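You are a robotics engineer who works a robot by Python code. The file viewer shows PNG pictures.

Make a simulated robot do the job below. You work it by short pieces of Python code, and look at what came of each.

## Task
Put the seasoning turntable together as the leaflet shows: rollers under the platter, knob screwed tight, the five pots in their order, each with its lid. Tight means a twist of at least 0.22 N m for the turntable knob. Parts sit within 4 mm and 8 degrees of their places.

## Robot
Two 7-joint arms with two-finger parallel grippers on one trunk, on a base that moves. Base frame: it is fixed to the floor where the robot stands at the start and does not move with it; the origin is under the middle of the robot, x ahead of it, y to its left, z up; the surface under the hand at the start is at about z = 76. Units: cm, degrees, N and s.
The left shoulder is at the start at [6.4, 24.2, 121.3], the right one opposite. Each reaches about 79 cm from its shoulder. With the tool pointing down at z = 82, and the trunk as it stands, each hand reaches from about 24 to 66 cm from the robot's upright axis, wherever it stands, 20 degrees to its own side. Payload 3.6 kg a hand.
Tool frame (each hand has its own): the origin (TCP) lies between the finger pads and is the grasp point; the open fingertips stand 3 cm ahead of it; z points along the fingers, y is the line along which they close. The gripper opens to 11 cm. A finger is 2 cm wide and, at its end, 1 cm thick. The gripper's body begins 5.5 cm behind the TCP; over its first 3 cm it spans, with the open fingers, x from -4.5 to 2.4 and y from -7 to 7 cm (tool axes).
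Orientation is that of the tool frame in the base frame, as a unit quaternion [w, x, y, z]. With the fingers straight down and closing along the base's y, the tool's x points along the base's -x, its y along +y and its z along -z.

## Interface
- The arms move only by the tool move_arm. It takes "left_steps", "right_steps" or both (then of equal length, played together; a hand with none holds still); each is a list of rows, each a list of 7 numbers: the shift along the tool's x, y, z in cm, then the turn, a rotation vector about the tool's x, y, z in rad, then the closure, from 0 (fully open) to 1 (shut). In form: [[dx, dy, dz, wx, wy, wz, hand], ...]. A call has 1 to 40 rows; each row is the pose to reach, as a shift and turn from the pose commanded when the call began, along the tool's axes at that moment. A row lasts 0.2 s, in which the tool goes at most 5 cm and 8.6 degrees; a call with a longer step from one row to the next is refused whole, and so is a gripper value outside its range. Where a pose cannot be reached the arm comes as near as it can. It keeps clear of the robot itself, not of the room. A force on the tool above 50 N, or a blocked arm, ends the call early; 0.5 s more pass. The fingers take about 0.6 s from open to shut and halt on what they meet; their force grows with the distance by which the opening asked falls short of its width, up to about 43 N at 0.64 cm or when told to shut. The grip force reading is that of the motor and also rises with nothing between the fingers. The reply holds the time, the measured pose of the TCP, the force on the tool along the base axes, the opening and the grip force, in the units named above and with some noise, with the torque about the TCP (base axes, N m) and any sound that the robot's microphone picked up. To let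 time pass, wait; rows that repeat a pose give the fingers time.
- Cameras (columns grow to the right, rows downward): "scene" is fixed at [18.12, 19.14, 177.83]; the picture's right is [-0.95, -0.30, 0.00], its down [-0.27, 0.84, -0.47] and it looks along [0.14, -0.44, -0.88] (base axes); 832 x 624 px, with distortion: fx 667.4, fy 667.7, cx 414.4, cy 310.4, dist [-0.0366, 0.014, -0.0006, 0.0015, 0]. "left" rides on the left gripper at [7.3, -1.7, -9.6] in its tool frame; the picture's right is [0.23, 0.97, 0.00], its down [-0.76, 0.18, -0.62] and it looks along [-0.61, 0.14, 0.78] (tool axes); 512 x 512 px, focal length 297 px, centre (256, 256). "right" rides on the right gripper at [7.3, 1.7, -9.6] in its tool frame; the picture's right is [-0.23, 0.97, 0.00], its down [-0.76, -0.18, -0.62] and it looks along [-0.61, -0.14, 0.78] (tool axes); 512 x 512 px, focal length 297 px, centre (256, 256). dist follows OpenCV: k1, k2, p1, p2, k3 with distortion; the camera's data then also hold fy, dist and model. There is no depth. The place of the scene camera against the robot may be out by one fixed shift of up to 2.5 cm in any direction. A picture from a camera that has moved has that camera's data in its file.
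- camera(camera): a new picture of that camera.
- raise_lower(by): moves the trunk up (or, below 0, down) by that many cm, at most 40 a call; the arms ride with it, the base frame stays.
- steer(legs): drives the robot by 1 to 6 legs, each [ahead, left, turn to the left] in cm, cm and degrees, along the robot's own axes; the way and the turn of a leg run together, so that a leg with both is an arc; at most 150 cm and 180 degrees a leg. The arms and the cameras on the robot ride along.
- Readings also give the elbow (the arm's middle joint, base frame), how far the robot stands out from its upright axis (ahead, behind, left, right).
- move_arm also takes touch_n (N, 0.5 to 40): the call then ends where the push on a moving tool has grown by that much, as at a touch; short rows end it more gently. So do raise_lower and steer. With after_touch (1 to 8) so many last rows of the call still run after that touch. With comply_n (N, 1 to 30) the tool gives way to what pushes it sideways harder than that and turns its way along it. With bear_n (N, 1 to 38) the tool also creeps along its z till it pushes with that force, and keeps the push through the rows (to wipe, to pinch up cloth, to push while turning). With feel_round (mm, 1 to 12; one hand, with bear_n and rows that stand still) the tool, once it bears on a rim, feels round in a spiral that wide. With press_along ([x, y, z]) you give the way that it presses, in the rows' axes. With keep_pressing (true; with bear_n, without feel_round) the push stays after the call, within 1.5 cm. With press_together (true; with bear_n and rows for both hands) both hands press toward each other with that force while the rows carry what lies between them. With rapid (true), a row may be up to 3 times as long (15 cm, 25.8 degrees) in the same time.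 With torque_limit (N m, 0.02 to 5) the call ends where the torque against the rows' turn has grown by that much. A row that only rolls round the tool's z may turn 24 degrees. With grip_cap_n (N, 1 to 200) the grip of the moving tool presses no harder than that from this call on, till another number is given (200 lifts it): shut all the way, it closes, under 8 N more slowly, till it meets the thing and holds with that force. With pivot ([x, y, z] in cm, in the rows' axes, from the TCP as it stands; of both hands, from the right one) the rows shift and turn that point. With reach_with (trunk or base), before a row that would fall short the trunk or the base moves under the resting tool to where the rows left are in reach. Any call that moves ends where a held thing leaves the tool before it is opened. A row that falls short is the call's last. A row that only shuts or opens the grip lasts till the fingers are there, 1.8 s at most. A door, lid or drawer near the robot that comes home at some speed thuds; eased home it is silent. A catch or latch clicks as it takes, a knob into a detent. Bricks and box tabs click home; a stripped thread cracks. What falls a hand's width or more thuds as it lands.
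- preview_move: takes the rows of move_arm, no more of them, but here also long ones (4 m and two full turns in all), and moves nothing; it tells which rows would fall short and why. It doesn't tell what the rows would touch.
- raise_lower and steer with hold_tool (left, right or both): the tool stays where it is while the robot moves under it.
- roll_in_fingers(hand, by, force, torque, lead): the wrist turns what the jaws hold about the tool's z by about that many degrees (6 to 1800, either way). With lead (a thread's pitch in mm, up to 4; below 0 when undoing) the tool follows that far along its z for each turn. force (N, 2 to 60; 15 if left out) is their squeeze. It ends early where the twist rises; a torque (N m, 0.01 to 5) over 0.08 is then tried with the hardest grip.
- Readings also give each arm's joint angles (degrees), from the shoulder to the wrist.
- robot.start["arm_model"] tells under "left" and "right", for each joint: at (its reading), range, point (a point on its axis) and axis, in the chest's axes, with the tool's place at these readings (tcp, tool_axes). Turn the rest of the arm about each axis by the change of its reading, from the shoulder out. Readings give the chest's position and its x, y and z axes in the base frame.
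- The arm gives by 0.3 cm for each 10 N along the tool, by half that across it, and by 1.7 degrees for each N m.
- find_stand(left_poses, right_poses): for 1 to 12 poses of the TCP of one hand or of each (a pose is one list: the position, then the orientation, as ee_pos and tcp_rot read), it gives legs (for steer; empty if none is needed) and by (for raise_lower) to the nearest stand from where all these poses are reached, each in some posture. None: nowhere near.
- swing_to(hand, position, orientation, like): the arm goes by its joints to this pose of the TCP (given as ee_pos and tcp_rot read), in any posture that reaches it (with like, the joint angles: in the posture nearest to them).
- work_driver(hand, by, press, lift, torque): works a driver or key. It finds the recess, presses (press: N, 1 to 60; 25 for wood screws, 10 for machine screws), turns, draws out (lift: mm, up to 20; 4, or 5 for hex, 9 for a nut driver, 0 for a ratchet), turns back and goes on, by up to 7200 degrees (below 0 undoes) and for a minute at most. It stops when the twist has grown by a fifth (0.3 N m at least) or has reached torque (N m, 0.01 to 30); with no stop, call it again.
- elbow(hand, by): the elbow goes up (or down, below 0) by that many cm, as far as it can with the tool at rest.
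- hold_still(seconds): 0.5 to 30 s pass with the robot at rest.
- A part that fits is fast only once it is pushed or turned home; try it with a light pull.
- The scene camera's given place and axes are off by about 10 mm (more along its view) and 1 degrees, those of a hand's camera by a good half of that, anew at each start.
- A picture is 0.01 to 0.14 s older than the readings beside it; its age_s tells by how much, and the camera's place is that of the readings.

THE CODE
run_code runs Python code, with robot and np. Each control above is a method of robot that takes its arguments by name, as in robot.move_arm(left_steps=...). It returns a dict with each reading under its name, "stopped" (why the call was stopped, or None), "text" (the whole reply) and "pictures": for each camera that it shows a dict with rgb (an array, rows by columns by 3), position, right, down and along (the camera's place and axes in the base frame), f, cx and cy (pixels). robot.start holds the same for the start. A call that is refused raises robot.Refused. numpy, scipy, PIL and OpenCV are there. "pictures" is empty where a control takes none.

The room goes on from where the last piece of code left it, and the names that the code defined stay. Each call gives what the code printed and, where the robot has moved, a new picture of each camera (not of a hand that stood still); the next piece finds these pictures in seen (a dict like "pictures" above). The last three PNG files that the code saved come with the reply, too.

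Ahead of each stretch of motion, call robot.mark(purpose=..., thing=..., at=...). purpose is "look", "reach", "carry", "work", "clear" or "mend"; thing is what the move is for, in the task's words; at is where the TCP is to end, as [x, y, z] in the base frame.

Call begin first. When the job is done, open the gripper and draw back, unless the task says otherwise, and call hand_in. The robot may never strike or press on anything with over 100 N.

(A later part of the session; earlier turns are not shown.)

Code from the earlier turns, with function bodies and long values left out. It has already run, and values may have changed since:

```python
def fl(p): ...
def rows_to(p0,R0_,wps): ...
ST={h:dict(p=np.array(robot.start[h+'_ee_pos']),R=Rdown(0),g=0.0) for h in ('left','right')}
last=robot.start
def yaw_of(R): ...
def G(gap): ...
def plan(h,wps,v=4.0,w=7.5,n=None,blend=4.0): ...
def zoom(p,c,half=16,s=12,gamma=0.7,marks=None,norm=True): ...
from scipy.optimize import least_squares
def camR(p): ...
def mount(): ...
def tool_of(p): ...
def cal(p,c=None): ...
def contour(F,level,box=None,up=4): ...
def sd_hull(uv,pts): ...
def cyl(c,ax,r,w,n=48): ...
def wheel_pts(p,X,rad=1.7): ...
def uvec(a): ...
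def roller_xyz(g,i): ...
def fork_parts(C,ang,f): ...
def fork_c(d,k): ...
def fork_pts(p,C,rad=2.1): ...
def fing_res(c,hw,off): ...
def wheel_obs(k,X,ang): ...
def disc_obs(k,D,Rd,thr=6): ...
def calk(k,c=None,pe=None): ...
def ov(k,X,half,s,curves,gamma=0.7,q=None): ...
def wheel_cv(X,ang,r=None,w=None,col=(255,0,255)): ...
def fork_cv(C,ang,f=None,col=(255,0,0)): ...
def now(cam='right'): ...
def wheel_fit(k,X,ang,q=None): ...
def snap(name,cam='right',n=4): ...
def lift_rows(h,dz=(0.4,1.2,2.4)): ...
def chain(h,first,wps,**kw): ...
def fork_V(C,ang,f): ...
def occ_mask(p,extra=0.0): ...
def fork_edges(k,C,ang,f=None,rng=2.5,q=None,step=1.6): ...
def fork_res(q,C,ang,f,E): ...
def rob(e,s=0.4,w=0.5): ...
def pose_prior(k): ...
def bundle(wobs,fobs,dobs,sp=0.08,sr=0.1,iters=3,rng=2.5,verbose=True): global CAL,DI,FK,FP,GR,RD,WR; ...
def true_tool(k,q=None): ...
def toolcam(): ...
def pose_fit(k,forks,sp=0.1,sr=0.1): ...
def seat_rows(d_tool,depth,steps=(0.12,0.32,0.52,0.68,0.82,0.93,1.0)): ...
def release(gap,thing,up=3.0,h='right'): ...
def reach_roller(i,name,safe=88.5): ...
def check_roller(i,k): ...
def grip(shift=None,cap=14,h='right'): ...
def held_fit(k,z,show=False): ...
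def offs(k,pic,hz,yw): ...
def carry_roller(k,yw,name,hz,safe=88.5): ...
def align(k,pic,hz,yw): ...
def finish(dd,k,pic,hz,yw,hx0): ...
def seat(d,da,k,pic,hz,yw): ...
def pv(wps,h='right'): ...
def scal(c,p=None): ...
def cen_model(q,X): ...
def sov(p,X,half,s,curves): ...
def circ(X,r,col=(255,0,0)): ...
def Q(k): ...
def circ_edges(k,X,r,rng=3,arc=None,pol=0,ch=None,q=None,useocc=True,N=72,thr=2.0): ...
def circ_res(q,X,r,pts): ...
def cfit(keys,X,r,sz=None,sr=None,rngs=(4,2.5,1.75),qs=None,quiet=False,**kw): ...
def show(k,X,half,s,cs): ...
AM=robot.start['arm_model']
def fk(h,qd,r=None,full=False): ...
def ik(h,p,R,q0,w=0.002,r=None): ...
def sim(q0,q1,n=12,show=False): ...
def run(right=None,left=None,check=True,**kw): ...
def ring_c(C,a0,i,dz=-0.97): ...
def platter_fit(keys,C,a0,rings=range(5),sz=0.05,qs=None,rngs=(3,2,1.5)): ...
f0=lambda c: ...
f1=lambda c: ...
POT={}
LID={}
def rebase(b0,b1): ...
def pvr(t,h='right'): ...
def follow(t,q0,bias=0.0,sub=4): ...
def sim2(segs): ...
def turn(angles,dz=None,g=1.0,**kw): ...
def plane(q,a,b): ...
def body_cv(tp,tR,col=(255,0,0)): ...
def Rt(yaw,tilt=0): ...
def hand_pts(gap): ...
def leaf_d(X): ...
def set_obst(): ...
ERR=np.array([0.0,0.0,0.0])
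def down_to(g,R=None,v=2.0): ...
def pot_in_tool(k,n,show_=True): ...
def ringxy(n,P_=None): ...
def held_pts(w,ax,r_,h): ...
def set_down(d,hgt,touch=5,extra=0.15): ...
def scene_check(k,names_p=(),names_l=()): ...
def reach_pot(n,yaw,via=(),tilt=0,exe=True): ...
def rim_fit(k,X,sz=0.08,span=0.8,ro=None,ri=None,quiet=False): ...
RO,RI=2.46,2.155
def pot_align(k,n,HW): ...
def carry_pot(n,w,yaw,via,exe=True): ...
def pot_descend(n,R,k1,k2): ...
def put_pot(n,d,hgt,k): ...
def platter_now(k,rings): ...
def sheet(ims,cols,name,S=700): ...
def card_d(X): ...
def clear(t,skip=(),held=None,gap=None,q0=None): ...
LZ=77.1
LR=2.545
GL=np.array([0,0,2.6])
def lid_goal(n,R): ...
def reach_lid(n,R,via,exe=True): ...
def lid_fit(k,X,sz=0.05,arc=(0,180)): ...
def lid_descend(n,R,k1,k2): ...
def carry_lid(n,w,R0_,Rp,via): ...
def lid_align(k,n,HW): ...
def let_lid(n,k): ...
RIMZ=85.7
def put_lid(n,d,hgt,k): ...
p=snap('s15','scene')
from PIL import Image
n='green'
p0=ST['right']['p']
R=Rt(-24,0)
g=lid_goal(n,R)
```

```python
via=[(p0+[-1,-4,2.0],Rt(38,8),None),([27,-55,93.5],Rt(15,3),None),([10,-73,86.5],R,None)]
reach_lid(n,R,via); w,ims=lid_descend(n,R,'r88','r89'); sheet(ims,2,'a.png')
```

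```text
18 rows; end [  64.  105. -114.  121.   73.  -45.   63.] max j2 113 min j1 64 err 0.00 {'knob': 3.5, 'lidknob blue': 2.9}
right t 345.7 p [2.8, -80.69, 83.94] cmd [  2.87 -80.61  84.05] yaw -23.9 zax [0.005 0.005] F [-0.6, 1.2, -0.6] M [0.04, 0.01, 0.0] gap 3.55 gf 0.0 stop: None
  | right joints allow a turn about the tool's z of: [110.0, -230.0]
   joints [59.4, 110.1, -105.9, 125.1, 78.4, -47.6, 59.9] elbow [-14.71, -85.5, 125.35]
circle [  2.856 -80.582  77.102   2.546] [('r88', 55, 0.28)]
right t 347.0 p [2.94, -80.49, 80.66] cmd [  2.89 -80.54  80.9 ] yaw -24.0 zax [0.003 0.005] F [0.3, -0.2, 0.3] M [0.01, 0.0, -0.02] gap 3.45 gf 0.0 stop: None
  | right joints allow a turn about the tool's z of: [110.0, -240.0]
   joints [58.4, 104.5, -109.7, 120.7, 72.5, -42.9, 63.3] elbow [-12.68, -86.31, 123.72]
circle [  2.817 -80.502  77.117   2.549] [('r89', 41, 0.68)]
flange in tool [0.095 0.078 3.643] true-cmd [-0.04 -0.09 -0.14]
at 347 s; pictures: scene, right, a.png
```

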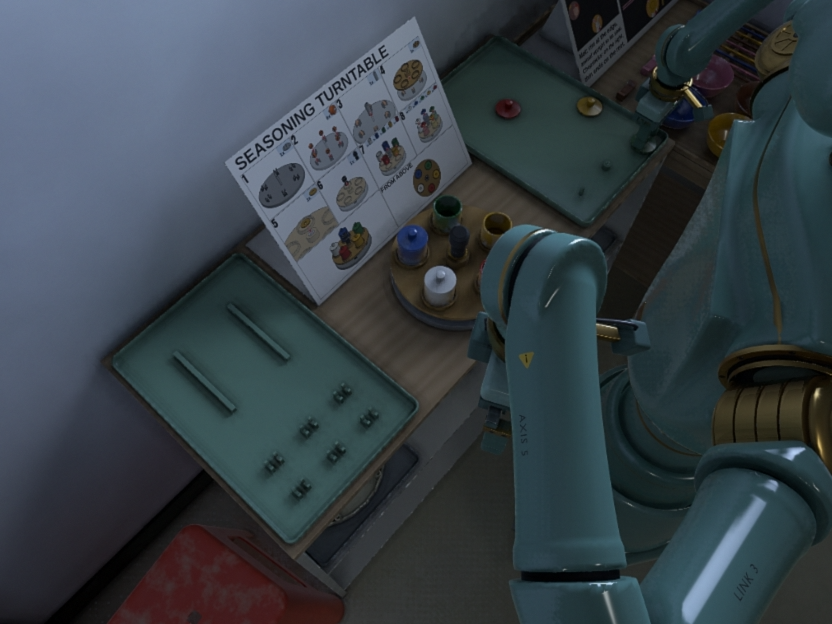

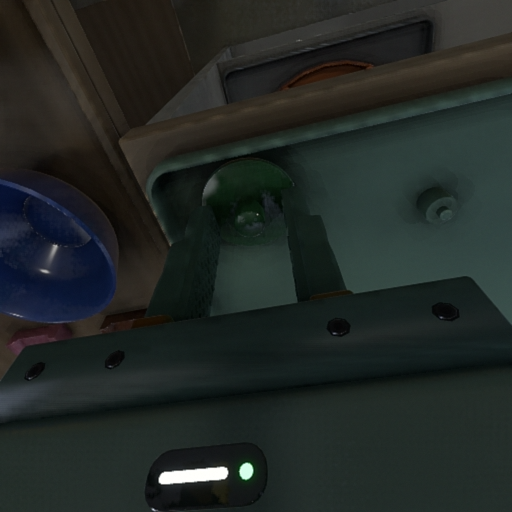

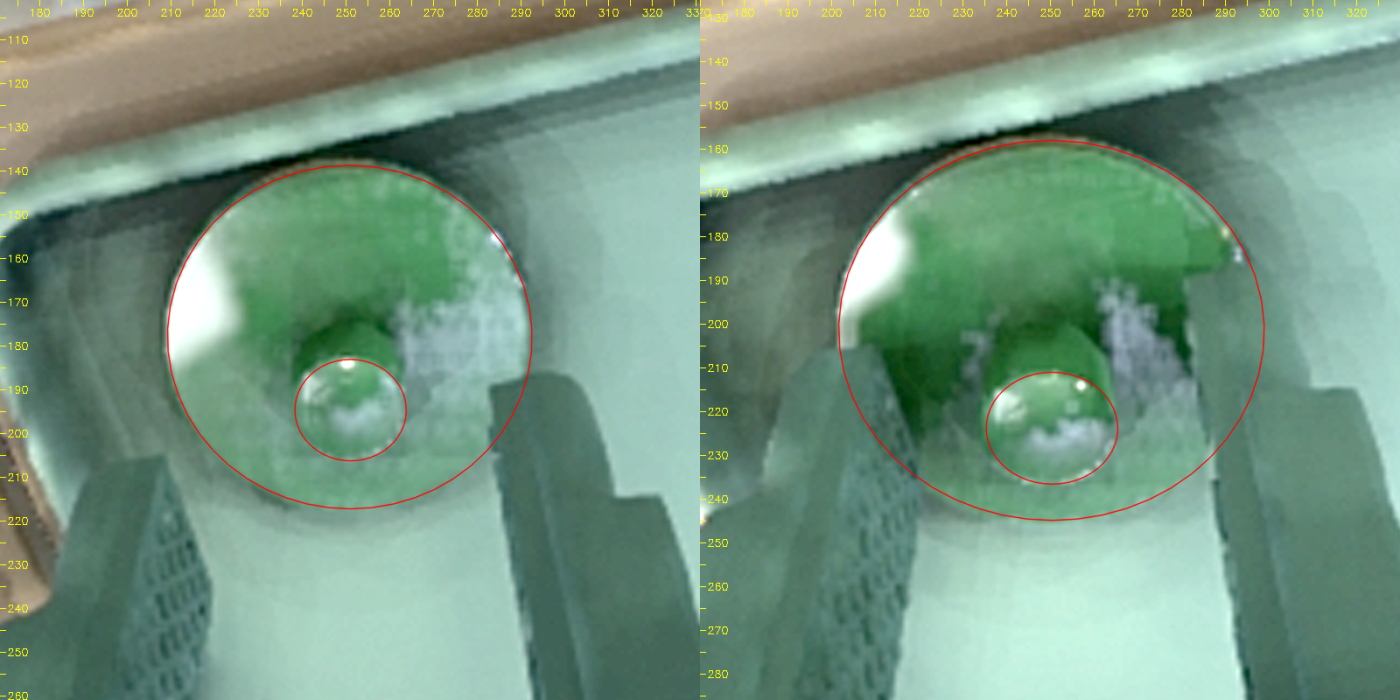

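```python
def dry(n,w,R0_,Rp,via):
    HW=np.array([w[0],0,w[2]]); AX=R0_.T@[0,0,-1.]; g=np.r_[ringxy(n),RIMZ+1.75]-Rp@HW-ERR; p0=ST['right']['p']
    t=chain('right',lift_rows('right',(0.4,1.3,2.8)),via(p0,g)+[(g+[0,0,1.3],Rp,None)],blend=4); t+=[(g+[0,0,z],t[-1][1],t[-1][2]) for z in (0.45,0.1,0)]
    o,w_=clear(t[2:],skip=('lid '+n,'lidknob '+n),held=held_pts(HW,AX,2.55,0.8),gap=1.5); print('g',g.round(2),'max j4',o[:,3].max().round(0)); return t,o,w_
for yp in (-24,-10,5,20):
    Rp=Rt(yp,0); print(yp)
    dry(n,w,R,Rp,lambda p0,g:[(p0+[2.5,2,6.5],None,None),([22,-61,92.5],Rp,None),(g+[-1.5,-2.5,3],Rp,None)])
```

```text
-24
18 rows; end [  78.   36.  -85.   97.  107. -104.  117.] max j2 110 min j1 58 err 0.00 {'knob': 3.6, 'pot green': 0.9, 'lid blue': 3.7}
g [ 34.27 -47.98  91.09] max j4 134.0
-10
18 rows; end [  78.   36.  -85.   97.  107. -104.  103.] max j2 110 min j1 58 err 0.00 {'knob': 3.6, 'pot green': 0.9, 'lid blue': 3.8}
g [ 34.28 -47.96  91.09] max j4 134.0
5
18 rows; end [  78.   36.  -84.   97.  107. -104.   88.] max j2 110 min j1 58 err 0.00 {'knob': 3.6, 'pot green': 0.9, 'lid blue': 3.7}
g [ 34.28 -47.93  91.09] max j4 134.0
20
18 rows; end [  78.   36.  -84.   97.  107. -104.   73.] max j2 110 min j1 58 err 0.00 {'knob': 3.6, 'pot green': 0.9, 'lid blue': 3.8}
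g [ 34.28 -47.91  91.09] max j4 134.0
at 347 s; pictures: none, as the robot has not moved
```

```python
robot.mark(purpose='reach',thing='green lid',at=list(map(float,ST['right']['p'])))
r=grip(cap=15); assert 1.1<r['right_finger_gap']<1.7
Rp=Rt(-15,0)
HW=carry_lid(n,w,R,Rp,lambda p0,g:[(p0+[2.5,2,6.5],None,None),([22,-61,92.5],Rp,None),(g+[-1.5,-2.5,3],Rp,None)])
d,hgt,im=lid_align('r90',n,HW); sheet([im],1,'a.png')
```

```text
right t 349.0 p [2.87, -80.63, 80.7] cmd [  2.89 -80.54  80.9 ] yaw -23.8 zax [ 0.006 -0.001] F [-0.2, 0.2, 0.5] M [0.04, 0.0, 0.03] gap 1.39 gf 13.0 stop: None
  | right joints allow a turn about the tool's z of: [110.0, -240.0]
   joints [58.4, 104.3, -109.7, 121.0, 71.5, -43.2, 64.5] elbow [-12.72, -86.21, 123.34]
18 rows; end [  78.   36.  -85.   97.  107. -104.  108.] max j2 110 min j1 58 err 0.00 {'knob': 3.7, 'pot green': 0.9, 'lid blue': 3.8}
right t 353.2 p [34.32, -48.01, 91.13] cmd [ 34.28 -47.97  91.09] yaw -14.8 zax [0.008 0.001] F [-0.1, 0.2, -0.8] M [0.02, 0.01, 0.0] gap 1.39 gf 12.4 stop: None
  | right joints allow a turn about the tool's z of: [70.0, -300.0]
   joints [78.6, 36.1, -85.2, 96.9, 106.5, -103.3, 107.6] elbow [17.6, -71.67, 113.01]
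circle [ 34.144 -47.894  87.506   2.545] [('r90', 36, 0.2)]
flange in tool [0.205 0.035 3.644] pot [ 34.13 -47.76  85.7 ] [18, 31] lid-pot [ 0.065 -0.162] gap 1.55 true-cmd [ 0.03 -0.02  0.06]
at 353 s; pictures: scene, right, a.png
```

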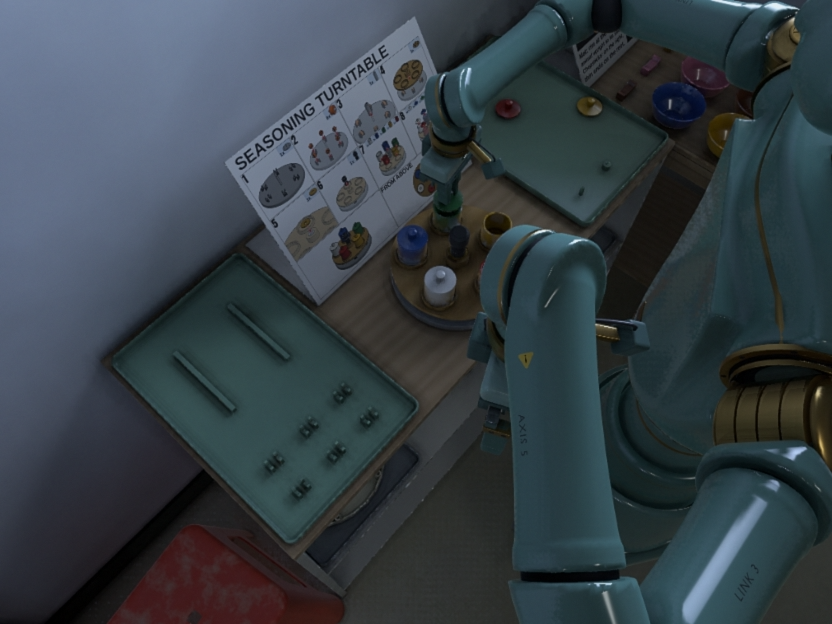

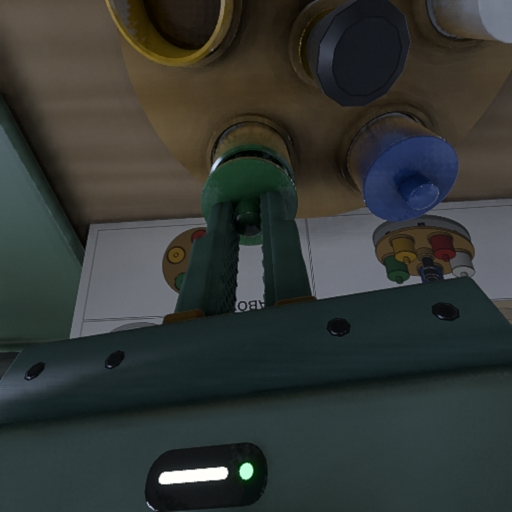

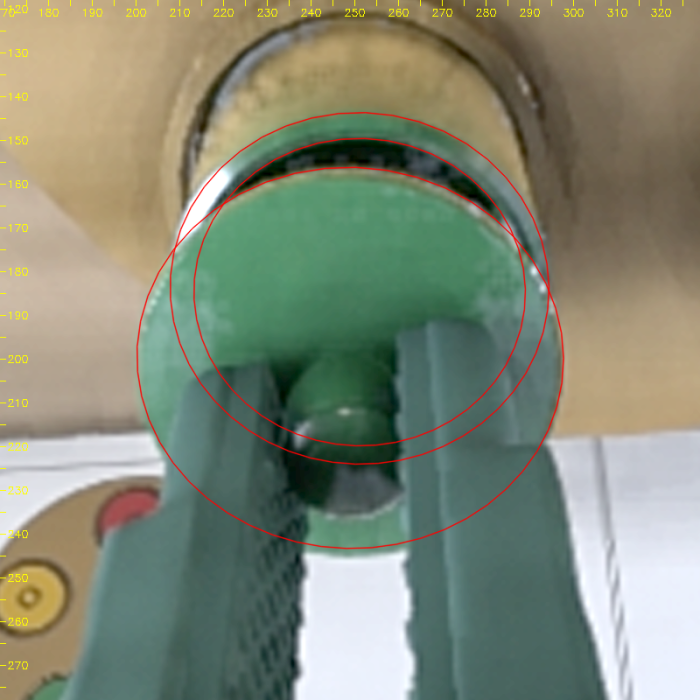

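```python
im=put_lid(n,d,hgt,'r91'); sheet([im],1,'a.png')
```

```text
right t 355.0 p [34.23, -47.89, 89.39] cmd [ 34.23 -47.84  89.14] yaw -15.1 zax [0.008 0.001] F [0.9, 0.3, 3.3] M [-0.02, 0.01, 0.01] gap 1.39 gf 12.0 stop: None
  | right joints allow a turn about the tool's z of: [70.0, -280.0]
   joints [76.6, 35.4, -85.4, 95.5, 103.8, -101.4, 106.4] elbow [16.87, -71.23, 112.38]
sank 1.70 of 1.55
right t 357.3 p [34.12, -47.82, 92.7] cmd [ 34.23 -47.84  92.64] yaw -14.8 zax [ 0.004 -0.001] F [-0.4, -0.8, -0.2] M [0.0, -0.02, -0.01] gap 3.16 gf 0.0 stop: None
  | right joints allow a turn about the tool's z of: [70.0, -290.0]
   joints [80.7, 36.4, -85.4, 98.2, 109.0, -104.8, 109.3] elbow [17.72, -71.66, 113.96]
circle [ 34.227 -47.878  85.752   2.545] [('r91', 59, 0.22)]
lid-ring [0.04 0.06] z 85.75
at 357 s; pictures: scene, right, a.png
```

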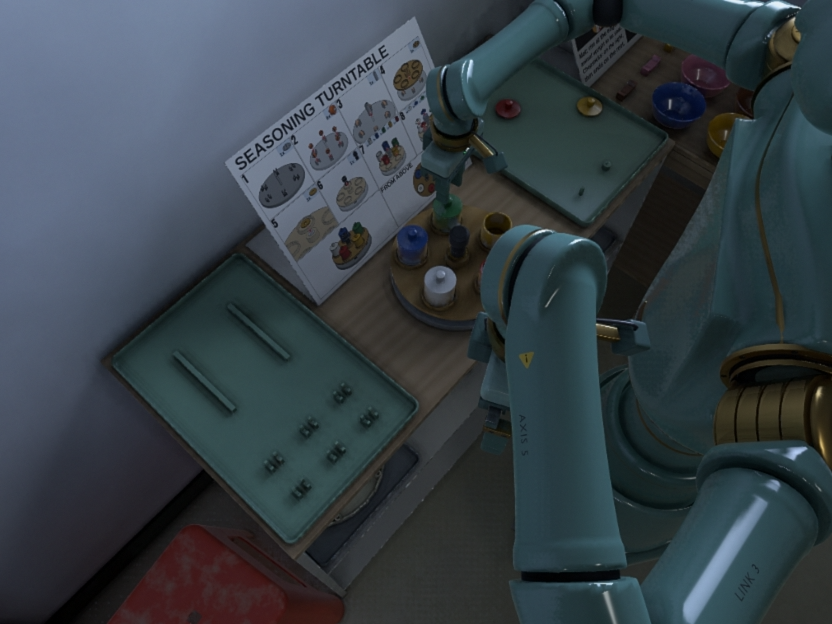

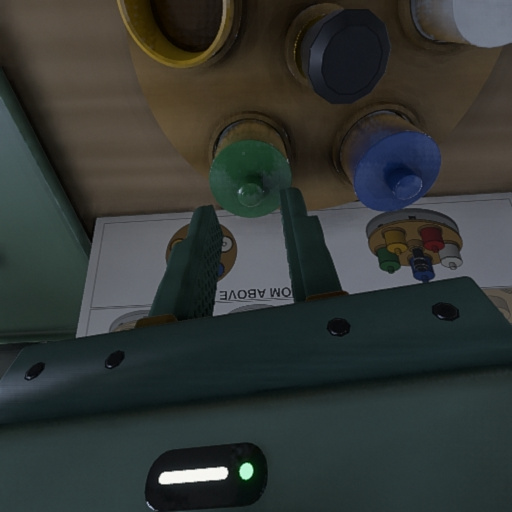

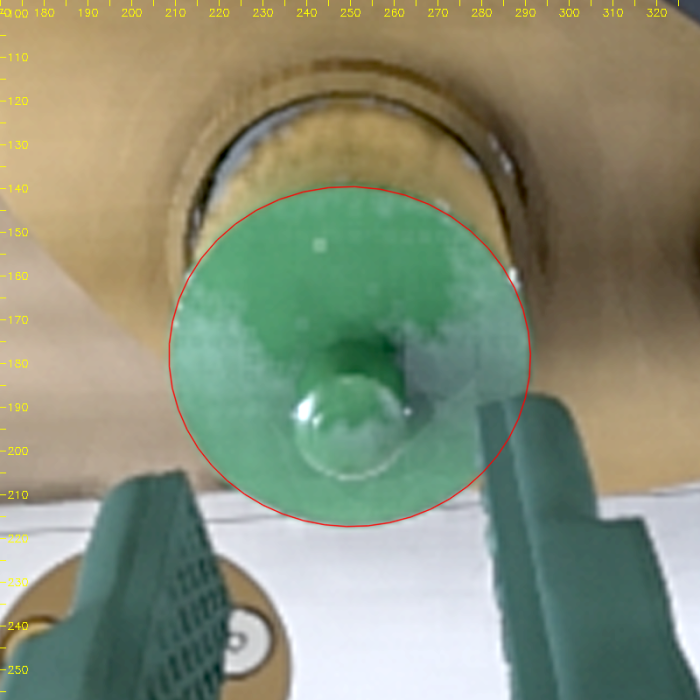

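```python
n='yellow'; p0=ST['right']['p']; print(fl(LID[n][:2]))
for yaw in (-15,-24,-40,-55):
    R=Rt(yaw,0); print(yaw)
    try: reach_lid(n,R,[(p0+[-2,-5,1.2],None,None),([17.5,-79,88],R,None)],exe=False)
    except Exception as e: print(e)
```

```text
[ 48.9 -73.3]
-15
15 rows; end [ 59.  91. -95.  96. 100. -55.  37.] max j2 97 min j1 59 err 0.00 {'lid green': 3.9, 'lidknob green': 2.1}
-24
15 rows; end [ 59.  91. -95.  96. 100. -55.  46.] max j2 97 min j1 59 err 0.00 {'lid green': 3.9, 'lidknob green': 2.1}
-40
15 rows; end [ 60.  91. -96.  96. 100. -55.  62.] max j2 97 min j1 60 err 0.00 {'lid green': 3.9, 'lidknob green': 2.1}
-55
15 rows; end [ 61.  91. -97.  96. 100. -55.  77.] max j2 97 min j1 61 err 0.00 {'lid green': 3.9, 'lidknob green': 2.1}
at 357 s; pictures: none, as the robot has not moved
```

```python
R=Rt(-24,0)
reach_lid(n,R,[(p0+[-2,-5,1.2],None,None),([17.5,-79,88],R,None)]); w,ims=lid_descend(n,R,'r92','r93'); sheet(ims,2,'a.png')
if w is not None:
    for yp in (-24,):
        dry(n,w,R,Rt(yp,0),lambda p0,g:[(p0+[1,2.5,6.5],None,None),([22,-60,93],Rt(yp,0),None),(g+[-0.5,-2.5,3],Rt(yp,0),None)])
```

```text
15 rows; end [ 59.  91. -95.  96. 100. -55.  46.] max j2 97 min j1 59 err 0.00 {'lid green': 3.9, 'lidknob green': 2.1}
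right t 360.5 p [14.79, -86.9, 84.08] cmd [ 14.87 -86.91  84.05] yaw -23.9 zax [ 0.006 -0.001] F [-0.1, -0.5, 0.6] M [-0.02, 0.0, -0.02] gap 3.57 gf 0.1 stop: None
  | right joints allow a turn about the tool's z of: [120.0, -220.0]
   joints [56.6, 94.6, -88.4, 100.4, 101.3, -59.8, 47.1] elbow [-7.94, -86.93, 121.18]
circle [ 14.876 -86.951  77.121   2.551] [('r92', 64, 0.15)]
right t 362.1 p [14.99, -87.04, 80.76] cmd [ 14.9  -86.93  80.87] yaw -23.9 zax [ 0.004 -0.003] F [-0.2, 0.2, 0.2] M [-0.01, 0.01, 0.0] gap 3.57 gf 0.1 stop: None
  | right joints allow a turn about the tool's z of: [120.0, -210.0]
   joints [54.3, 90.4, -90.1, 95.7, 99.6, -55.1, 45.5] elbow [-6.24, -86.73, 119.33]
circle [ 14.784 -86.905  77.101   2.545] [('r93', 45, 0.15)]
flange in tool [0.259 0.03  3.675] true-cmd [ 0.1  -0.1  -0.09]
17 rows; end [  74.   42.  -85.  117.  104. -108.  133.] max j2 96 min j1 56 err 0.00 {'knob': 3.5, 'pot yellow': 0.9}
g [ 25.31 -47.03  91.13] max j4 127.0
at 362 s; pictures: scene, right, a.png
```

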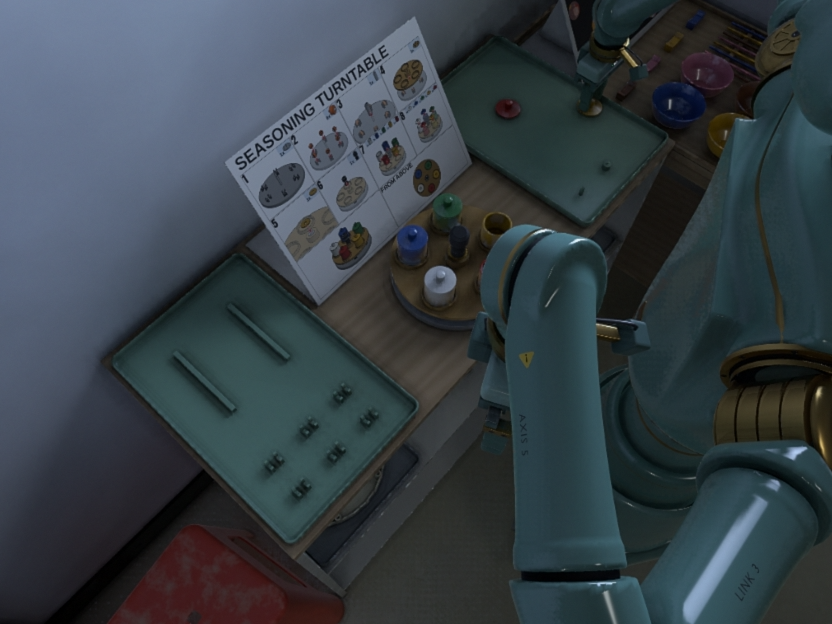

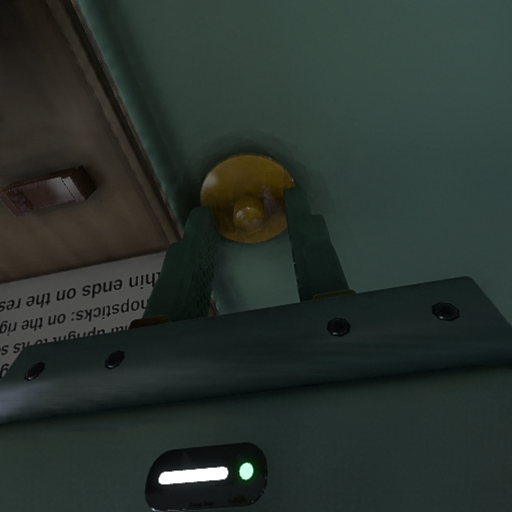

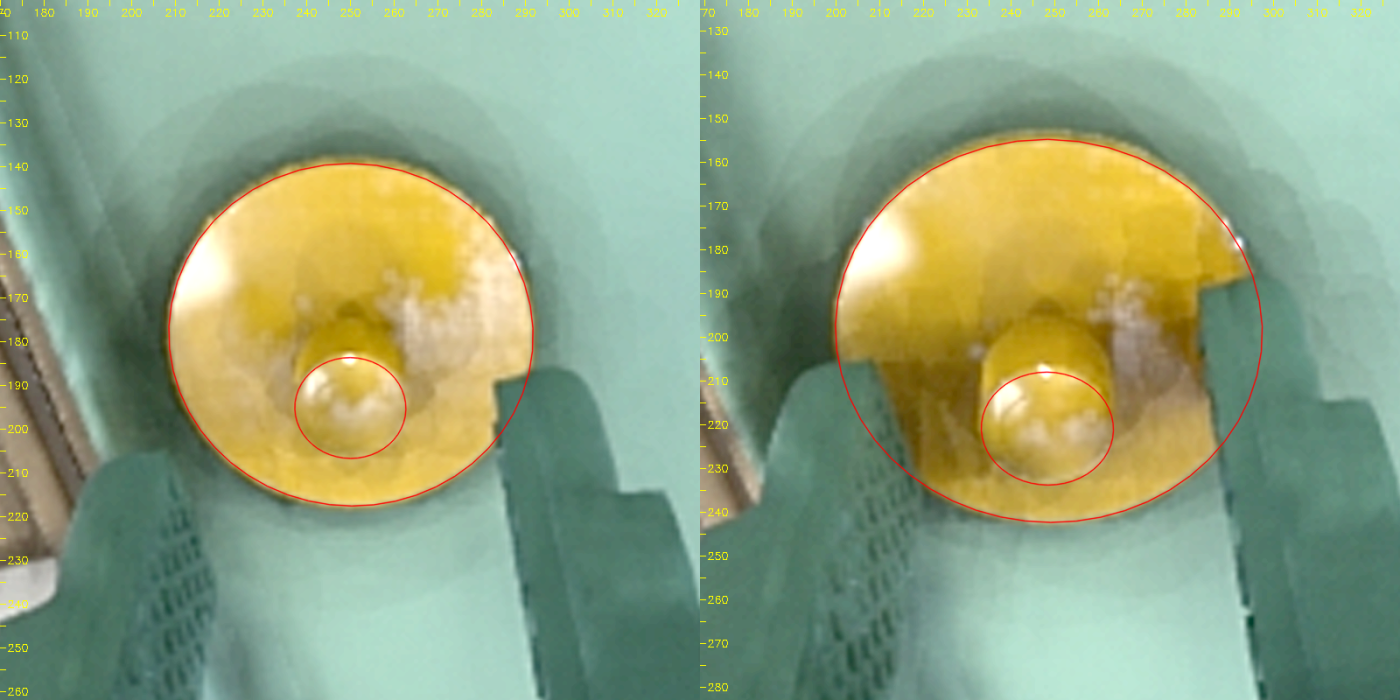

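```python
robot.mark(purpose='reach',thing='yellow lid',at=list(map(float,ST['right']['p'])))
r=grip(cap=15); assert 1.1<r['right_finger_gap']<1.7
Rp=Rt(-15,0)
HW=carry_lid(n,w,R,Rp,lambda p0,g:[(p0+[1,2.5,6.5],None,None),([22,-60,93],Rp,None),(g+[-0.5,-2.5,3],Rp,None)])
d,hgt,im=lid_align('r94',n,HW); sheet([im],1,'a.png')
```

```text
right t 364.3 p [14.97, -87.0, 80.86] cmd [ 14.9  -86.93  80.87] yaw -24.0 zax [ 0.004 -0.001] F [0.3, 0.2, -0.3] M [-0.02, -0.01, -0.02] gap 1.38 gf 11.9 stop: None
  | right joints allow a turn about the tool's z of: [120.0, -210.0]
   joints [54.1, 90.6, -90.0, 95.7, 99.9, -54.8, 45.0] elbow [-6.18, -86.48, 119.78]
17 rows; end [  74.   42.  -85.  117.  105. -108.  124.] max j2 96 min j1 56 err 0.00 {'knob': 3.5, 'pot yellow': 0.9}
right t 368.2 p [25.29, -46.97, 90.99] cmd [ 25.32 -46.99  91.13] yaw -14.9 zax [0.002 0.002] F [0.3, -0.1, -0.4] M [0.0, -0.03, -0.02] gap 1.38 gf 11.8 stop: None
  | right joints allow a turn about the tool's z of: [50.0, -310.0]
   joints [76.2, 41.8, -87.3, 117.9, 104.3, -105.6, 124.1] elbow [15.48, -74.17, 112.37]
circle [ 25.017 -46.822  87.362   2.545] [('r94', 39, 0.42)]
flange in tool [0.347 0.033 3.674] pot [ 24.98 -46.67  85.7 ] [29, 10] lid-pot [ 0.072 -0.181] gap 1.41 true-cmd [ 0.    0.04 -0.09]
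at 368 s; pictures: scene, right, a.png
```

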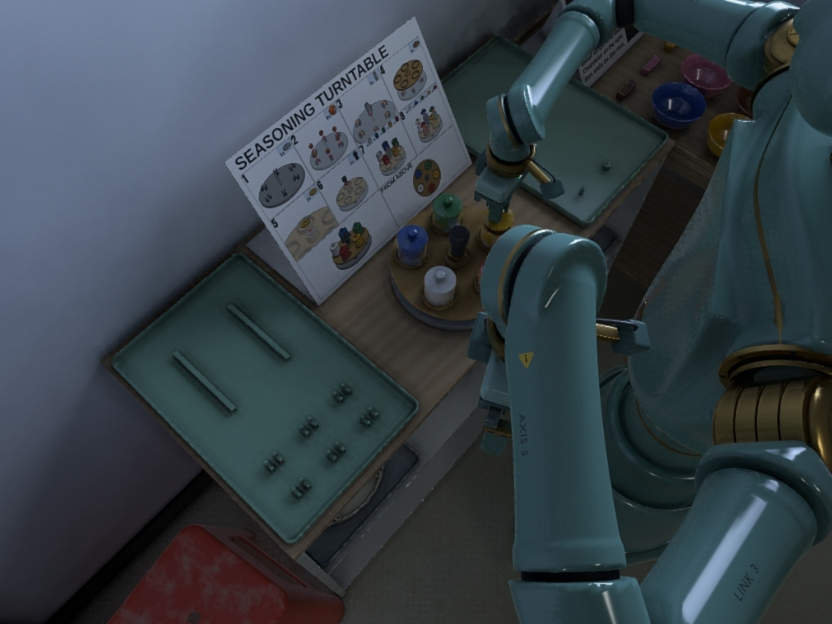

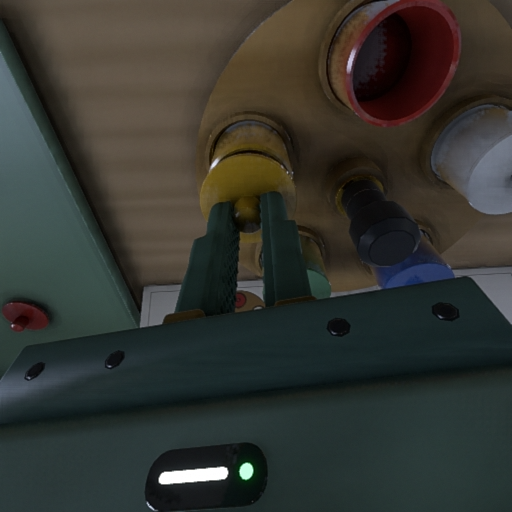

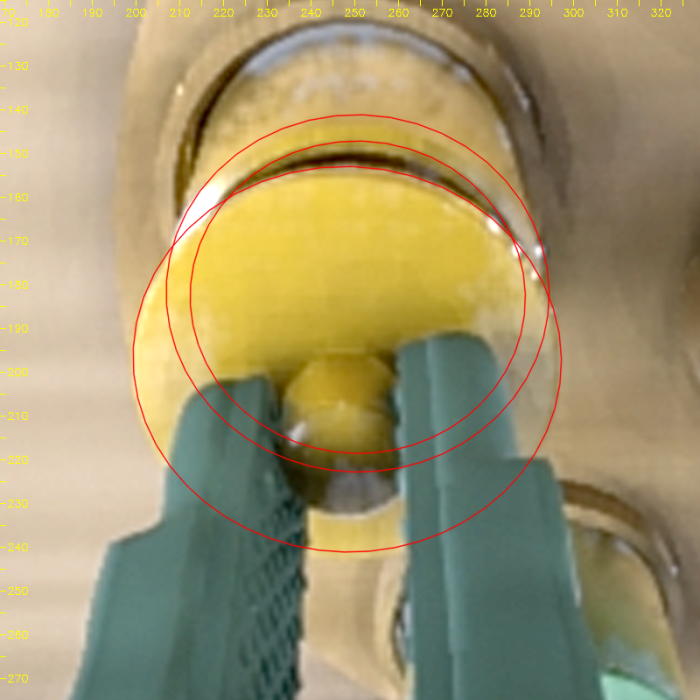

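```python
print(RO,RI,RIMZ,ringxy(n))
k='r94'; q=Q(k); tp,tR=true_tool(k)
ims=[show(k,np.r_[25.05,-46.82,86.3,2.5],60,6,[])]
ims.append(show(k,np.r_[25.05,-46.82,86.3,2.5],60,6,[np.r_[POT[n][:2],85.7,RO],np.r_[POT[n][:2],85.7,RI]]))
sheet(ims,2,'a.png')
```

```text
2.46 2.155 85.7 [ 25.07293575 -46.92222834]
at 368 s; pictures: a.png
```

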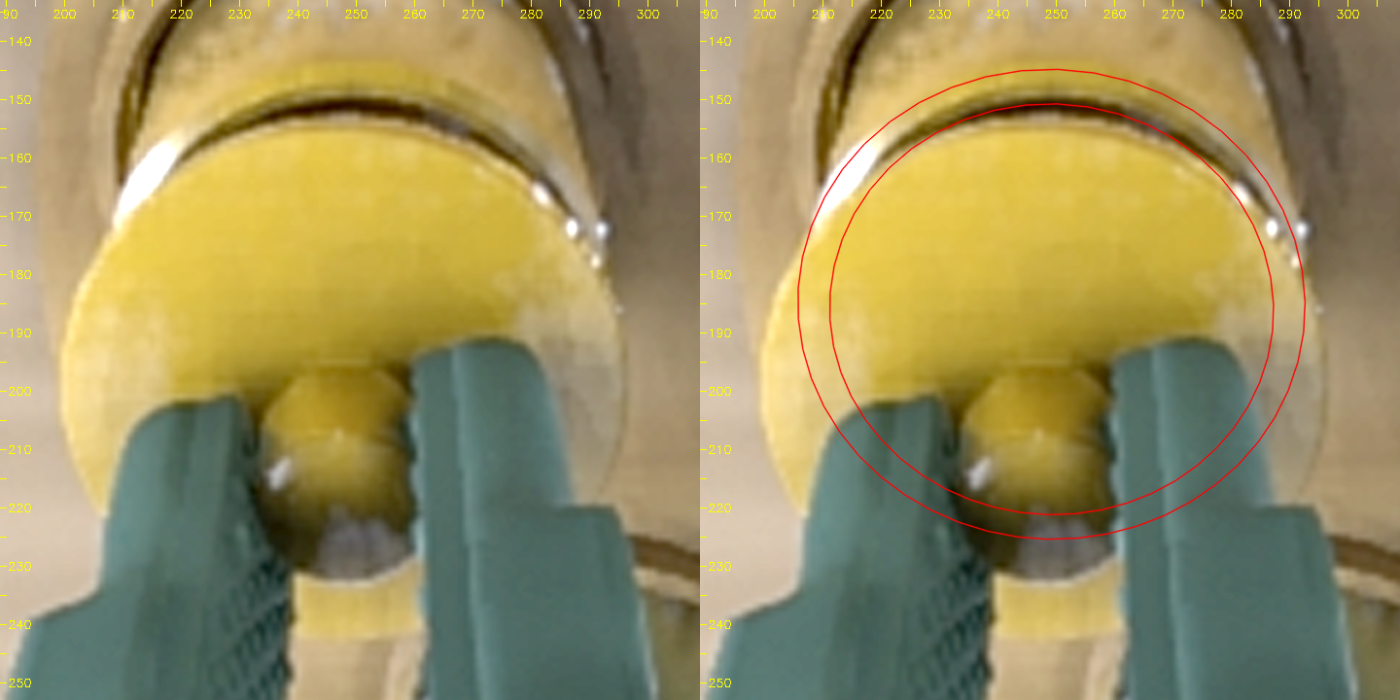

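```python
x=np.r_[25.05,-46.82,85.7]
for rng in (2,1.5):
    pts=circ_edges(k,x,RI,rng=rng,pol=1,arc=(0,50),N=180)
    x=least_squares(lambda y:np.r_[rob(circ_res(q,y,RI,pts)),(y[2]-85.7)/0.02,(y[:2]-POT[n][:2])/0.3],x).x
    print(x.round(3),len(pts))
d=(tp+tR@(0.5*(np.array([0.347,0.033,3.674])+HW)))[:2]-x[:2]; print(d)
assert np.linalg.norm(d)<0.2
im=put_lid(n,d,hgt+0.05,'r95'); sheet([im],1,'a.png')
```

```text
[ 25.064 -46.758  85.7  ] 39
[ 25.072 -46.747  85.7  ] 30
[-0.01639692 -0.1019482 ]
right t 370.6 p [25.33, -46.91, 89.48] cmd [ 25.34 -46.91  89.48] yaw -14.9 zax [0.002 0.002] F [-0.5, -0.8, 2.0] M [-0.01, 0.01, 0.04] gap 1.38 gf 11.7 stop: stopped in row 8 (right hand): the force on the tool changed by as much as was asked; the commanded pose now lies on the row's line, as far along as the tool got
  | right joints allow a turn about the tool's z of: [50.0, -300.0] / stopped in row 8 (right hand): the force on the tool changed by as much as was asked; the commanded pose now lies on the row's line, as far along as the tool got
   joints [74.2, 41.4, -87.6, 116.5, 101.4, -104.1, 122.7] elbow [15.47, -73.98, 111.33]
sank 1.65 of 1.46
right t 372.1 p [25.36, -47.0, 93.03] cmd [ 25.34 -46.91  92.98] yaw -14.8 zax [0.002 0.002] F [0.1, 0.4, -0.4] M [0.0, 0.0, 0.0] gap 3.18 gf 0.0 stop: None
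  | right joints allow a turn about the tool's z of: [50.0, -320.0]
   joints [79.4, 42.2, -87.3, 119.2, 107.9, -107.0, 125.5] elbow [15.72, -74.64, 113.56]
circle [ 25.132 -46.858  85.766   2.545] [('r95', 65, 0.13)]
lid-ring [0.06 0.06] z 85.77
at 372 s; pictures: scene, right, a.png
```

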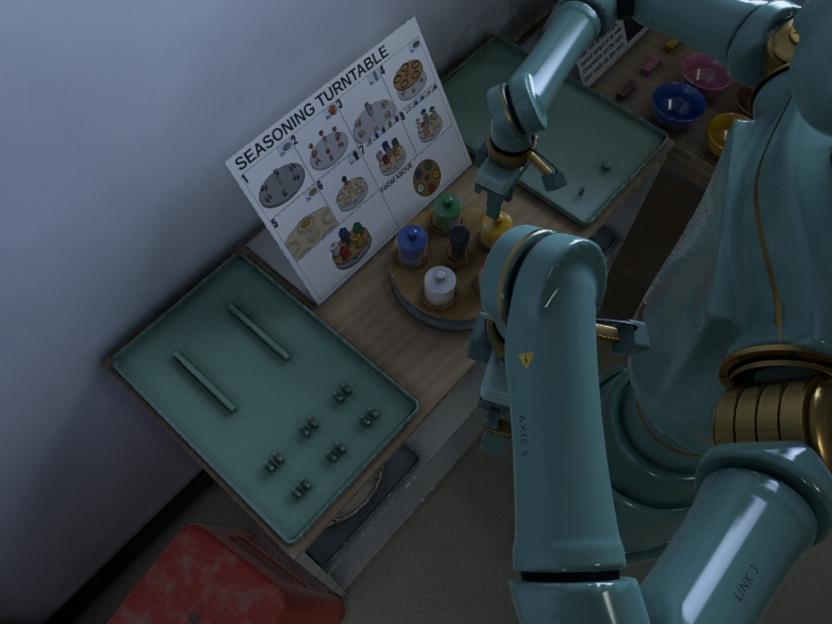

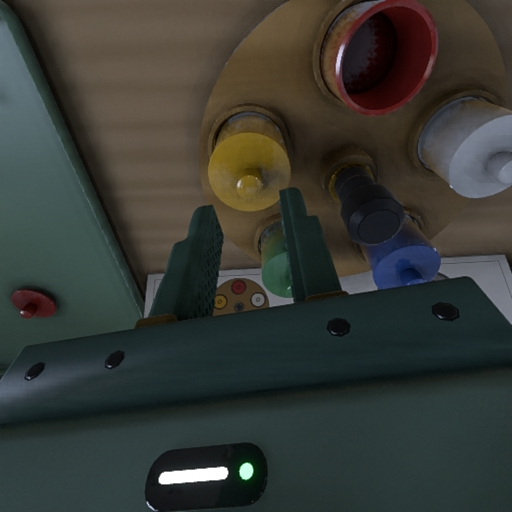

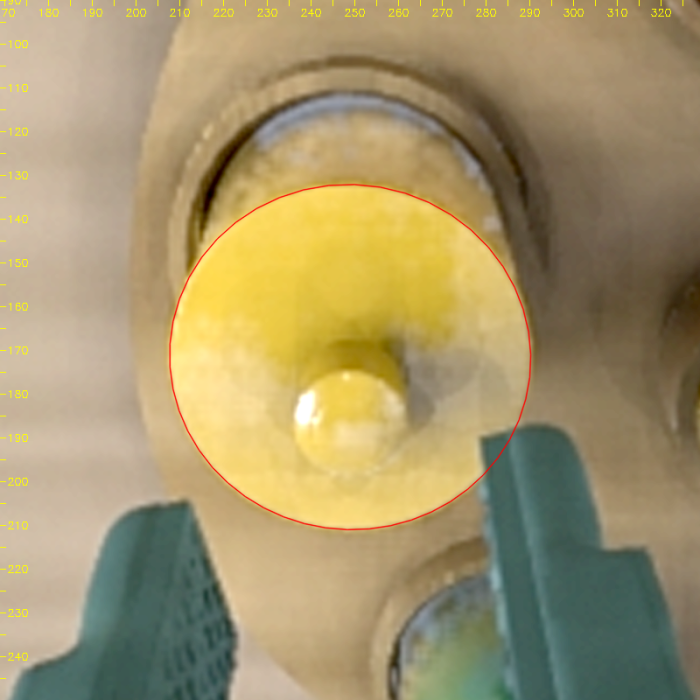

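```python
n='red'; p0=ST['right']['p']
c=cfit(['r95'],np.r_[POT[n][:2],85.7],RO,sz=0.05,sr=0.01,pol=0,rngs=(4,2.5,2)); print(c,ringxy(n),POT[n])
for yaw in (-15,-24,-40):
    R=Rt(yaw,0); print(yaw)
    try: reach_lid(n,R,[(p0+[0,-5,1.0],None,None),([29,-73,88.5],R,None)],exe=False)
    except Exception as e: print(e)
```

```text
circle [ 23.207 -38.027  85.709   2.463] [('r95', 57, 0.14)]
[ 23.20651594 -38.02749811  85.70934609   2.46266495] [ 23.22527299 -37.94086127] [ 23.2037228  -37.95114329  85.75074658]
-15
13 rows; end [ 61.  66. -78.  75. 103. -77.  46.] max j2 71 min j1 61 err 0.00 {'lidknob yellow': 2.3}
-24
13 rows; end [ 61.  66. -79.  75. 103. -77.  55.] max j2 71 min j1 61 err 0.00 {'lidknob yellow': 2.3}
-40
13 rows; end [ 62.  66. -80.  75. 103. -76.  71.] max j2 71 min j1 62 err 0.00 {'lidknob yellow': 2.3}
at 372 s; pictures: none, as the robot has not moved
```

```python
POT['red']=np.r_[23.205,-37.99,85.72]
R=Rt(-18,0)
reach_lid(n,R,[(p0+[0,-5,1.0],None,None),([29,-73,88.5],R,None)]); w,ims=lid_descend(n,R,'r96','r97'); sheet(ims,2,'a.png')
if w is not None:
    for yp in (-10,5):
        dry(n,w,R,Rt(yp,0),lambda p0,g:[(p0+[-1,2.5,6.5],None,None),([26,-58,94.8],Rt(yp,0),None),(g+[0,-2.0,4],Rt(yp,0),None)])
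```

```text
13 rows; end [ 61.  66. -79.  75. 103. -77.  49.] max j2 71 min j1 61 err 0.00 {'lidknob yellow': 2.3}
right t 374.9 p [30.86, -81.55, 84.06] cmd [ 30.67 -81.31  84.05] yaw -18.1 zax [-0.001  0.004] F [-0.2, 0.1, -0.3] M [-0.02, 0.01, 0.0] gap 3.54 gf 0.0 stop: None
  | right joints allow a turn about the tool's z of: [120.0, -220.0]
   joints [62.5, 68.3, -76.5, 78.5, 104.9, -81.7, 51.2] elbow [3.87, -83.09, 113.69]
circle [ 30.755 -81.42   77.134   2.554] [('r96', 64, 0.15)]
right t 376.7 p [30.86, -81.28, 80.81] cmd [ 30.69 -81.25  80.85] yaw -17.9 zax [-0.    -0.002] F [-0.7, 0.3, -0.2] M [0.0, 0.01, 0.05] gap 3.39 gf 0.1 stop: None
  | right joints allow a turn about the tool's z of: [120.0, -220.0]
   joints [59.5, 65.3, -76.9, 74.6, 102.0, -77.3, 49.2] elbow [4.38, -82.5, 112.25]
circle [ 30.748 -81.344  77.105   2.546] [('r97', 45, 0.19)]
flange in tool [ 0.136 -0.025  3.717] true-cmd [ 0.19 -0.09 -0.03]
18 rows; end [  78.   26.  -90.  114.  105. -108.  132.] max j2 72 min j1 62 err 0.00 {'knob': 3.2, 'pot red': 0.9, 'lid yellow': 3.9, 'lidknob yellow': 2.4}
g [ 23.36 -37.96  91.17] max j4 122.0
18 rows; end [  77.   26.  -90.  114.  105. -109.  118.] max j2 72 min j1 62 err 0.00 {'knob': 3.1, 'pot red': 0.9, 'lid yellow': 3.9, 'lidknob yellow': 2.4, 'lid white': 4.0}
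g [ 23.36 -37.93  91.17] max j4 122.0
at 377 s; pictures: scene, right, a.png
```

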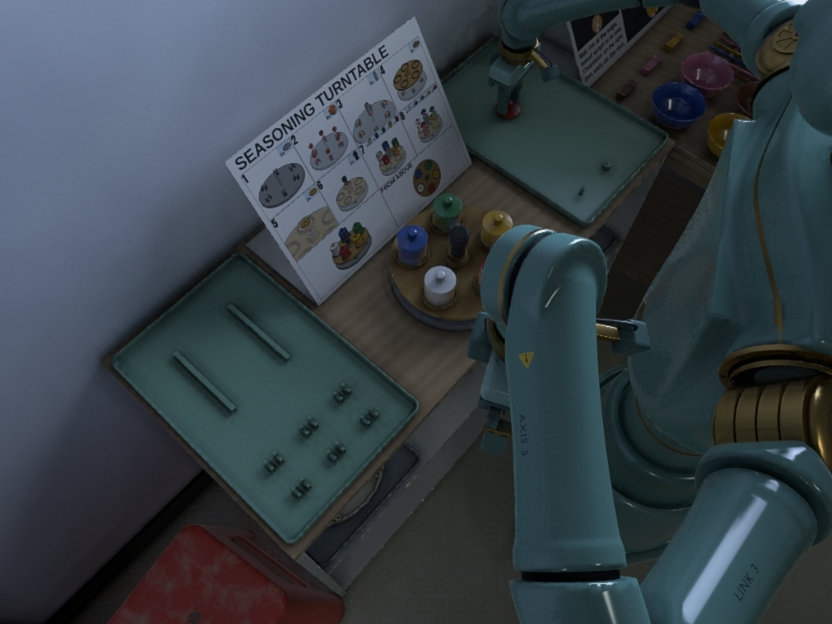

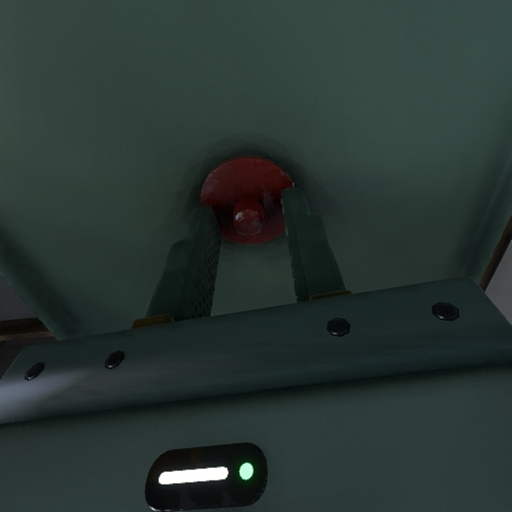

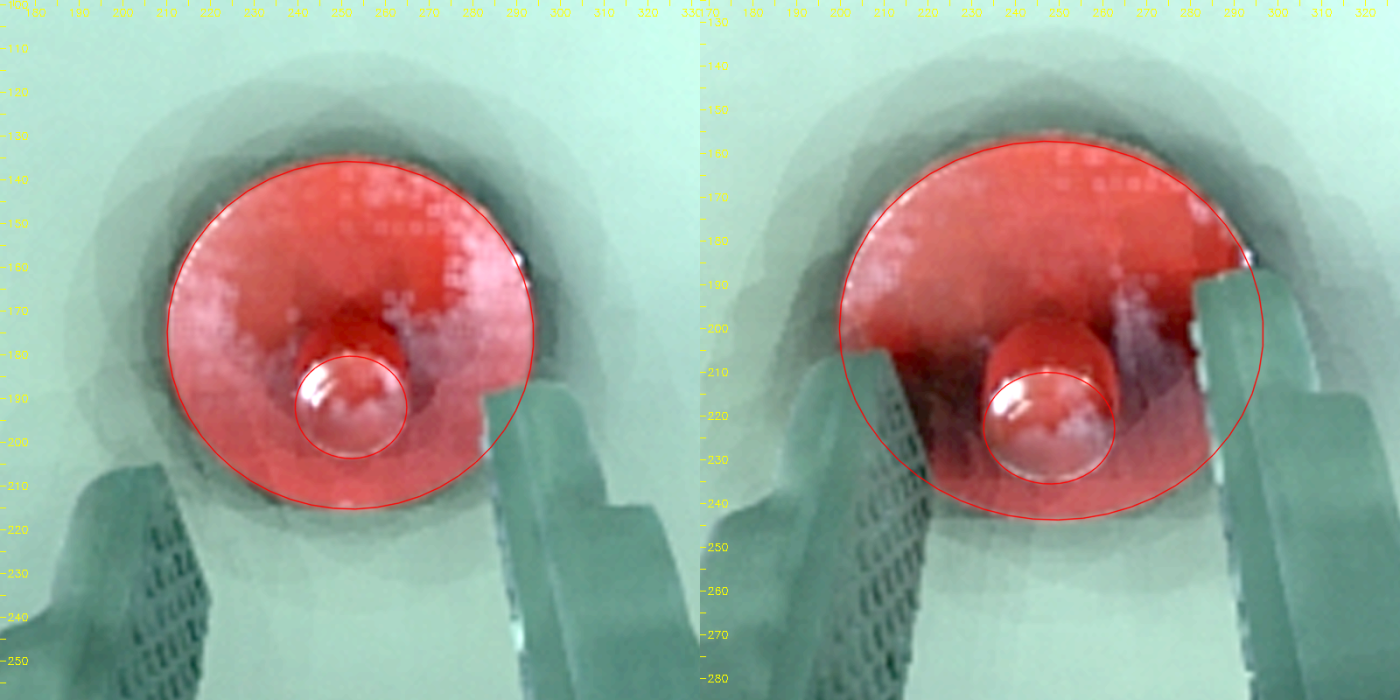

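```python
robot.mark(purpose='reach',thing='red lid',at=list(map(float,ST['right']['p'])))
r=grip(cap=15); assert 1.1<r['right_finger_gap']<1.7
Rp=Rt(-8,0)
HW=carry_lid(n,w,R,Rp,lambda p0,g:[(p0+[-1,2.5,6.5],None,None),([26,-58,94.8],Rp,None),(g+[0,-2.0,4],Rp,None)])
d,hgt,im=lid_align('r98',n,HW); sheet([im],1,'a.png')
```

```text
right t 378.6 p [30.92, -81.25, 80.88] cmd [ 30.69 -81.25  80.85] yaw -18.1 zax [0.006 0.001] F [0.4, 1.3, 1.2] M [0.07, -0.08, -0.01] gap 1.38 gf 11.9 stop: None
  | right joints allow a turn about the tool's z of: [120.0, -220.0]
   joints [59.4, 65.4, -76.7, 74.7, 102.1, -76.9, 49.0] elbow [4.38, -82.5, 112.25]
18 rows; end [  78.   26.  -90.  114.  105. -108.  130.] max j2 72 min j1 62 err 0.00 {'knob': 3.2, 'pot red': 0.9, 'lid yellow': 3.9, 'lidknob yellow': 2.4, 'lid white': 4.0}
right t 383.0 p [23.38, -37.87, 91.2] cmd [ 23.36 -37.96  91.17] yaw -7.9 zax [ 0.006 -0.002] F [-0.1, -0.4, -0.1] M [0.01, -0.01, -0.03] gap 1.38 gf 12.3 stop: None
  | right joints allow a turn about the tool's z of: [40.0, -320.0]
   joints [78.7, 26.0, -90.8, 114.6, 105.4, -108.0, 131.0] elbow [19.7, -66.51, 111.77]
circle [ 23.298 -37.822  87.509   2.546] [('r98', 28, 0.43)]
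flange in tool [ 0.163 -0.006  3.714] pot [ 23.14 -37.82  85.7 ] [24, 22] lid-pot [ 0.169 -0.003] gap 1.56 true-cmd [0.08 0.12 0.06]
at 383 s; pictures: scene, right, a.png
```

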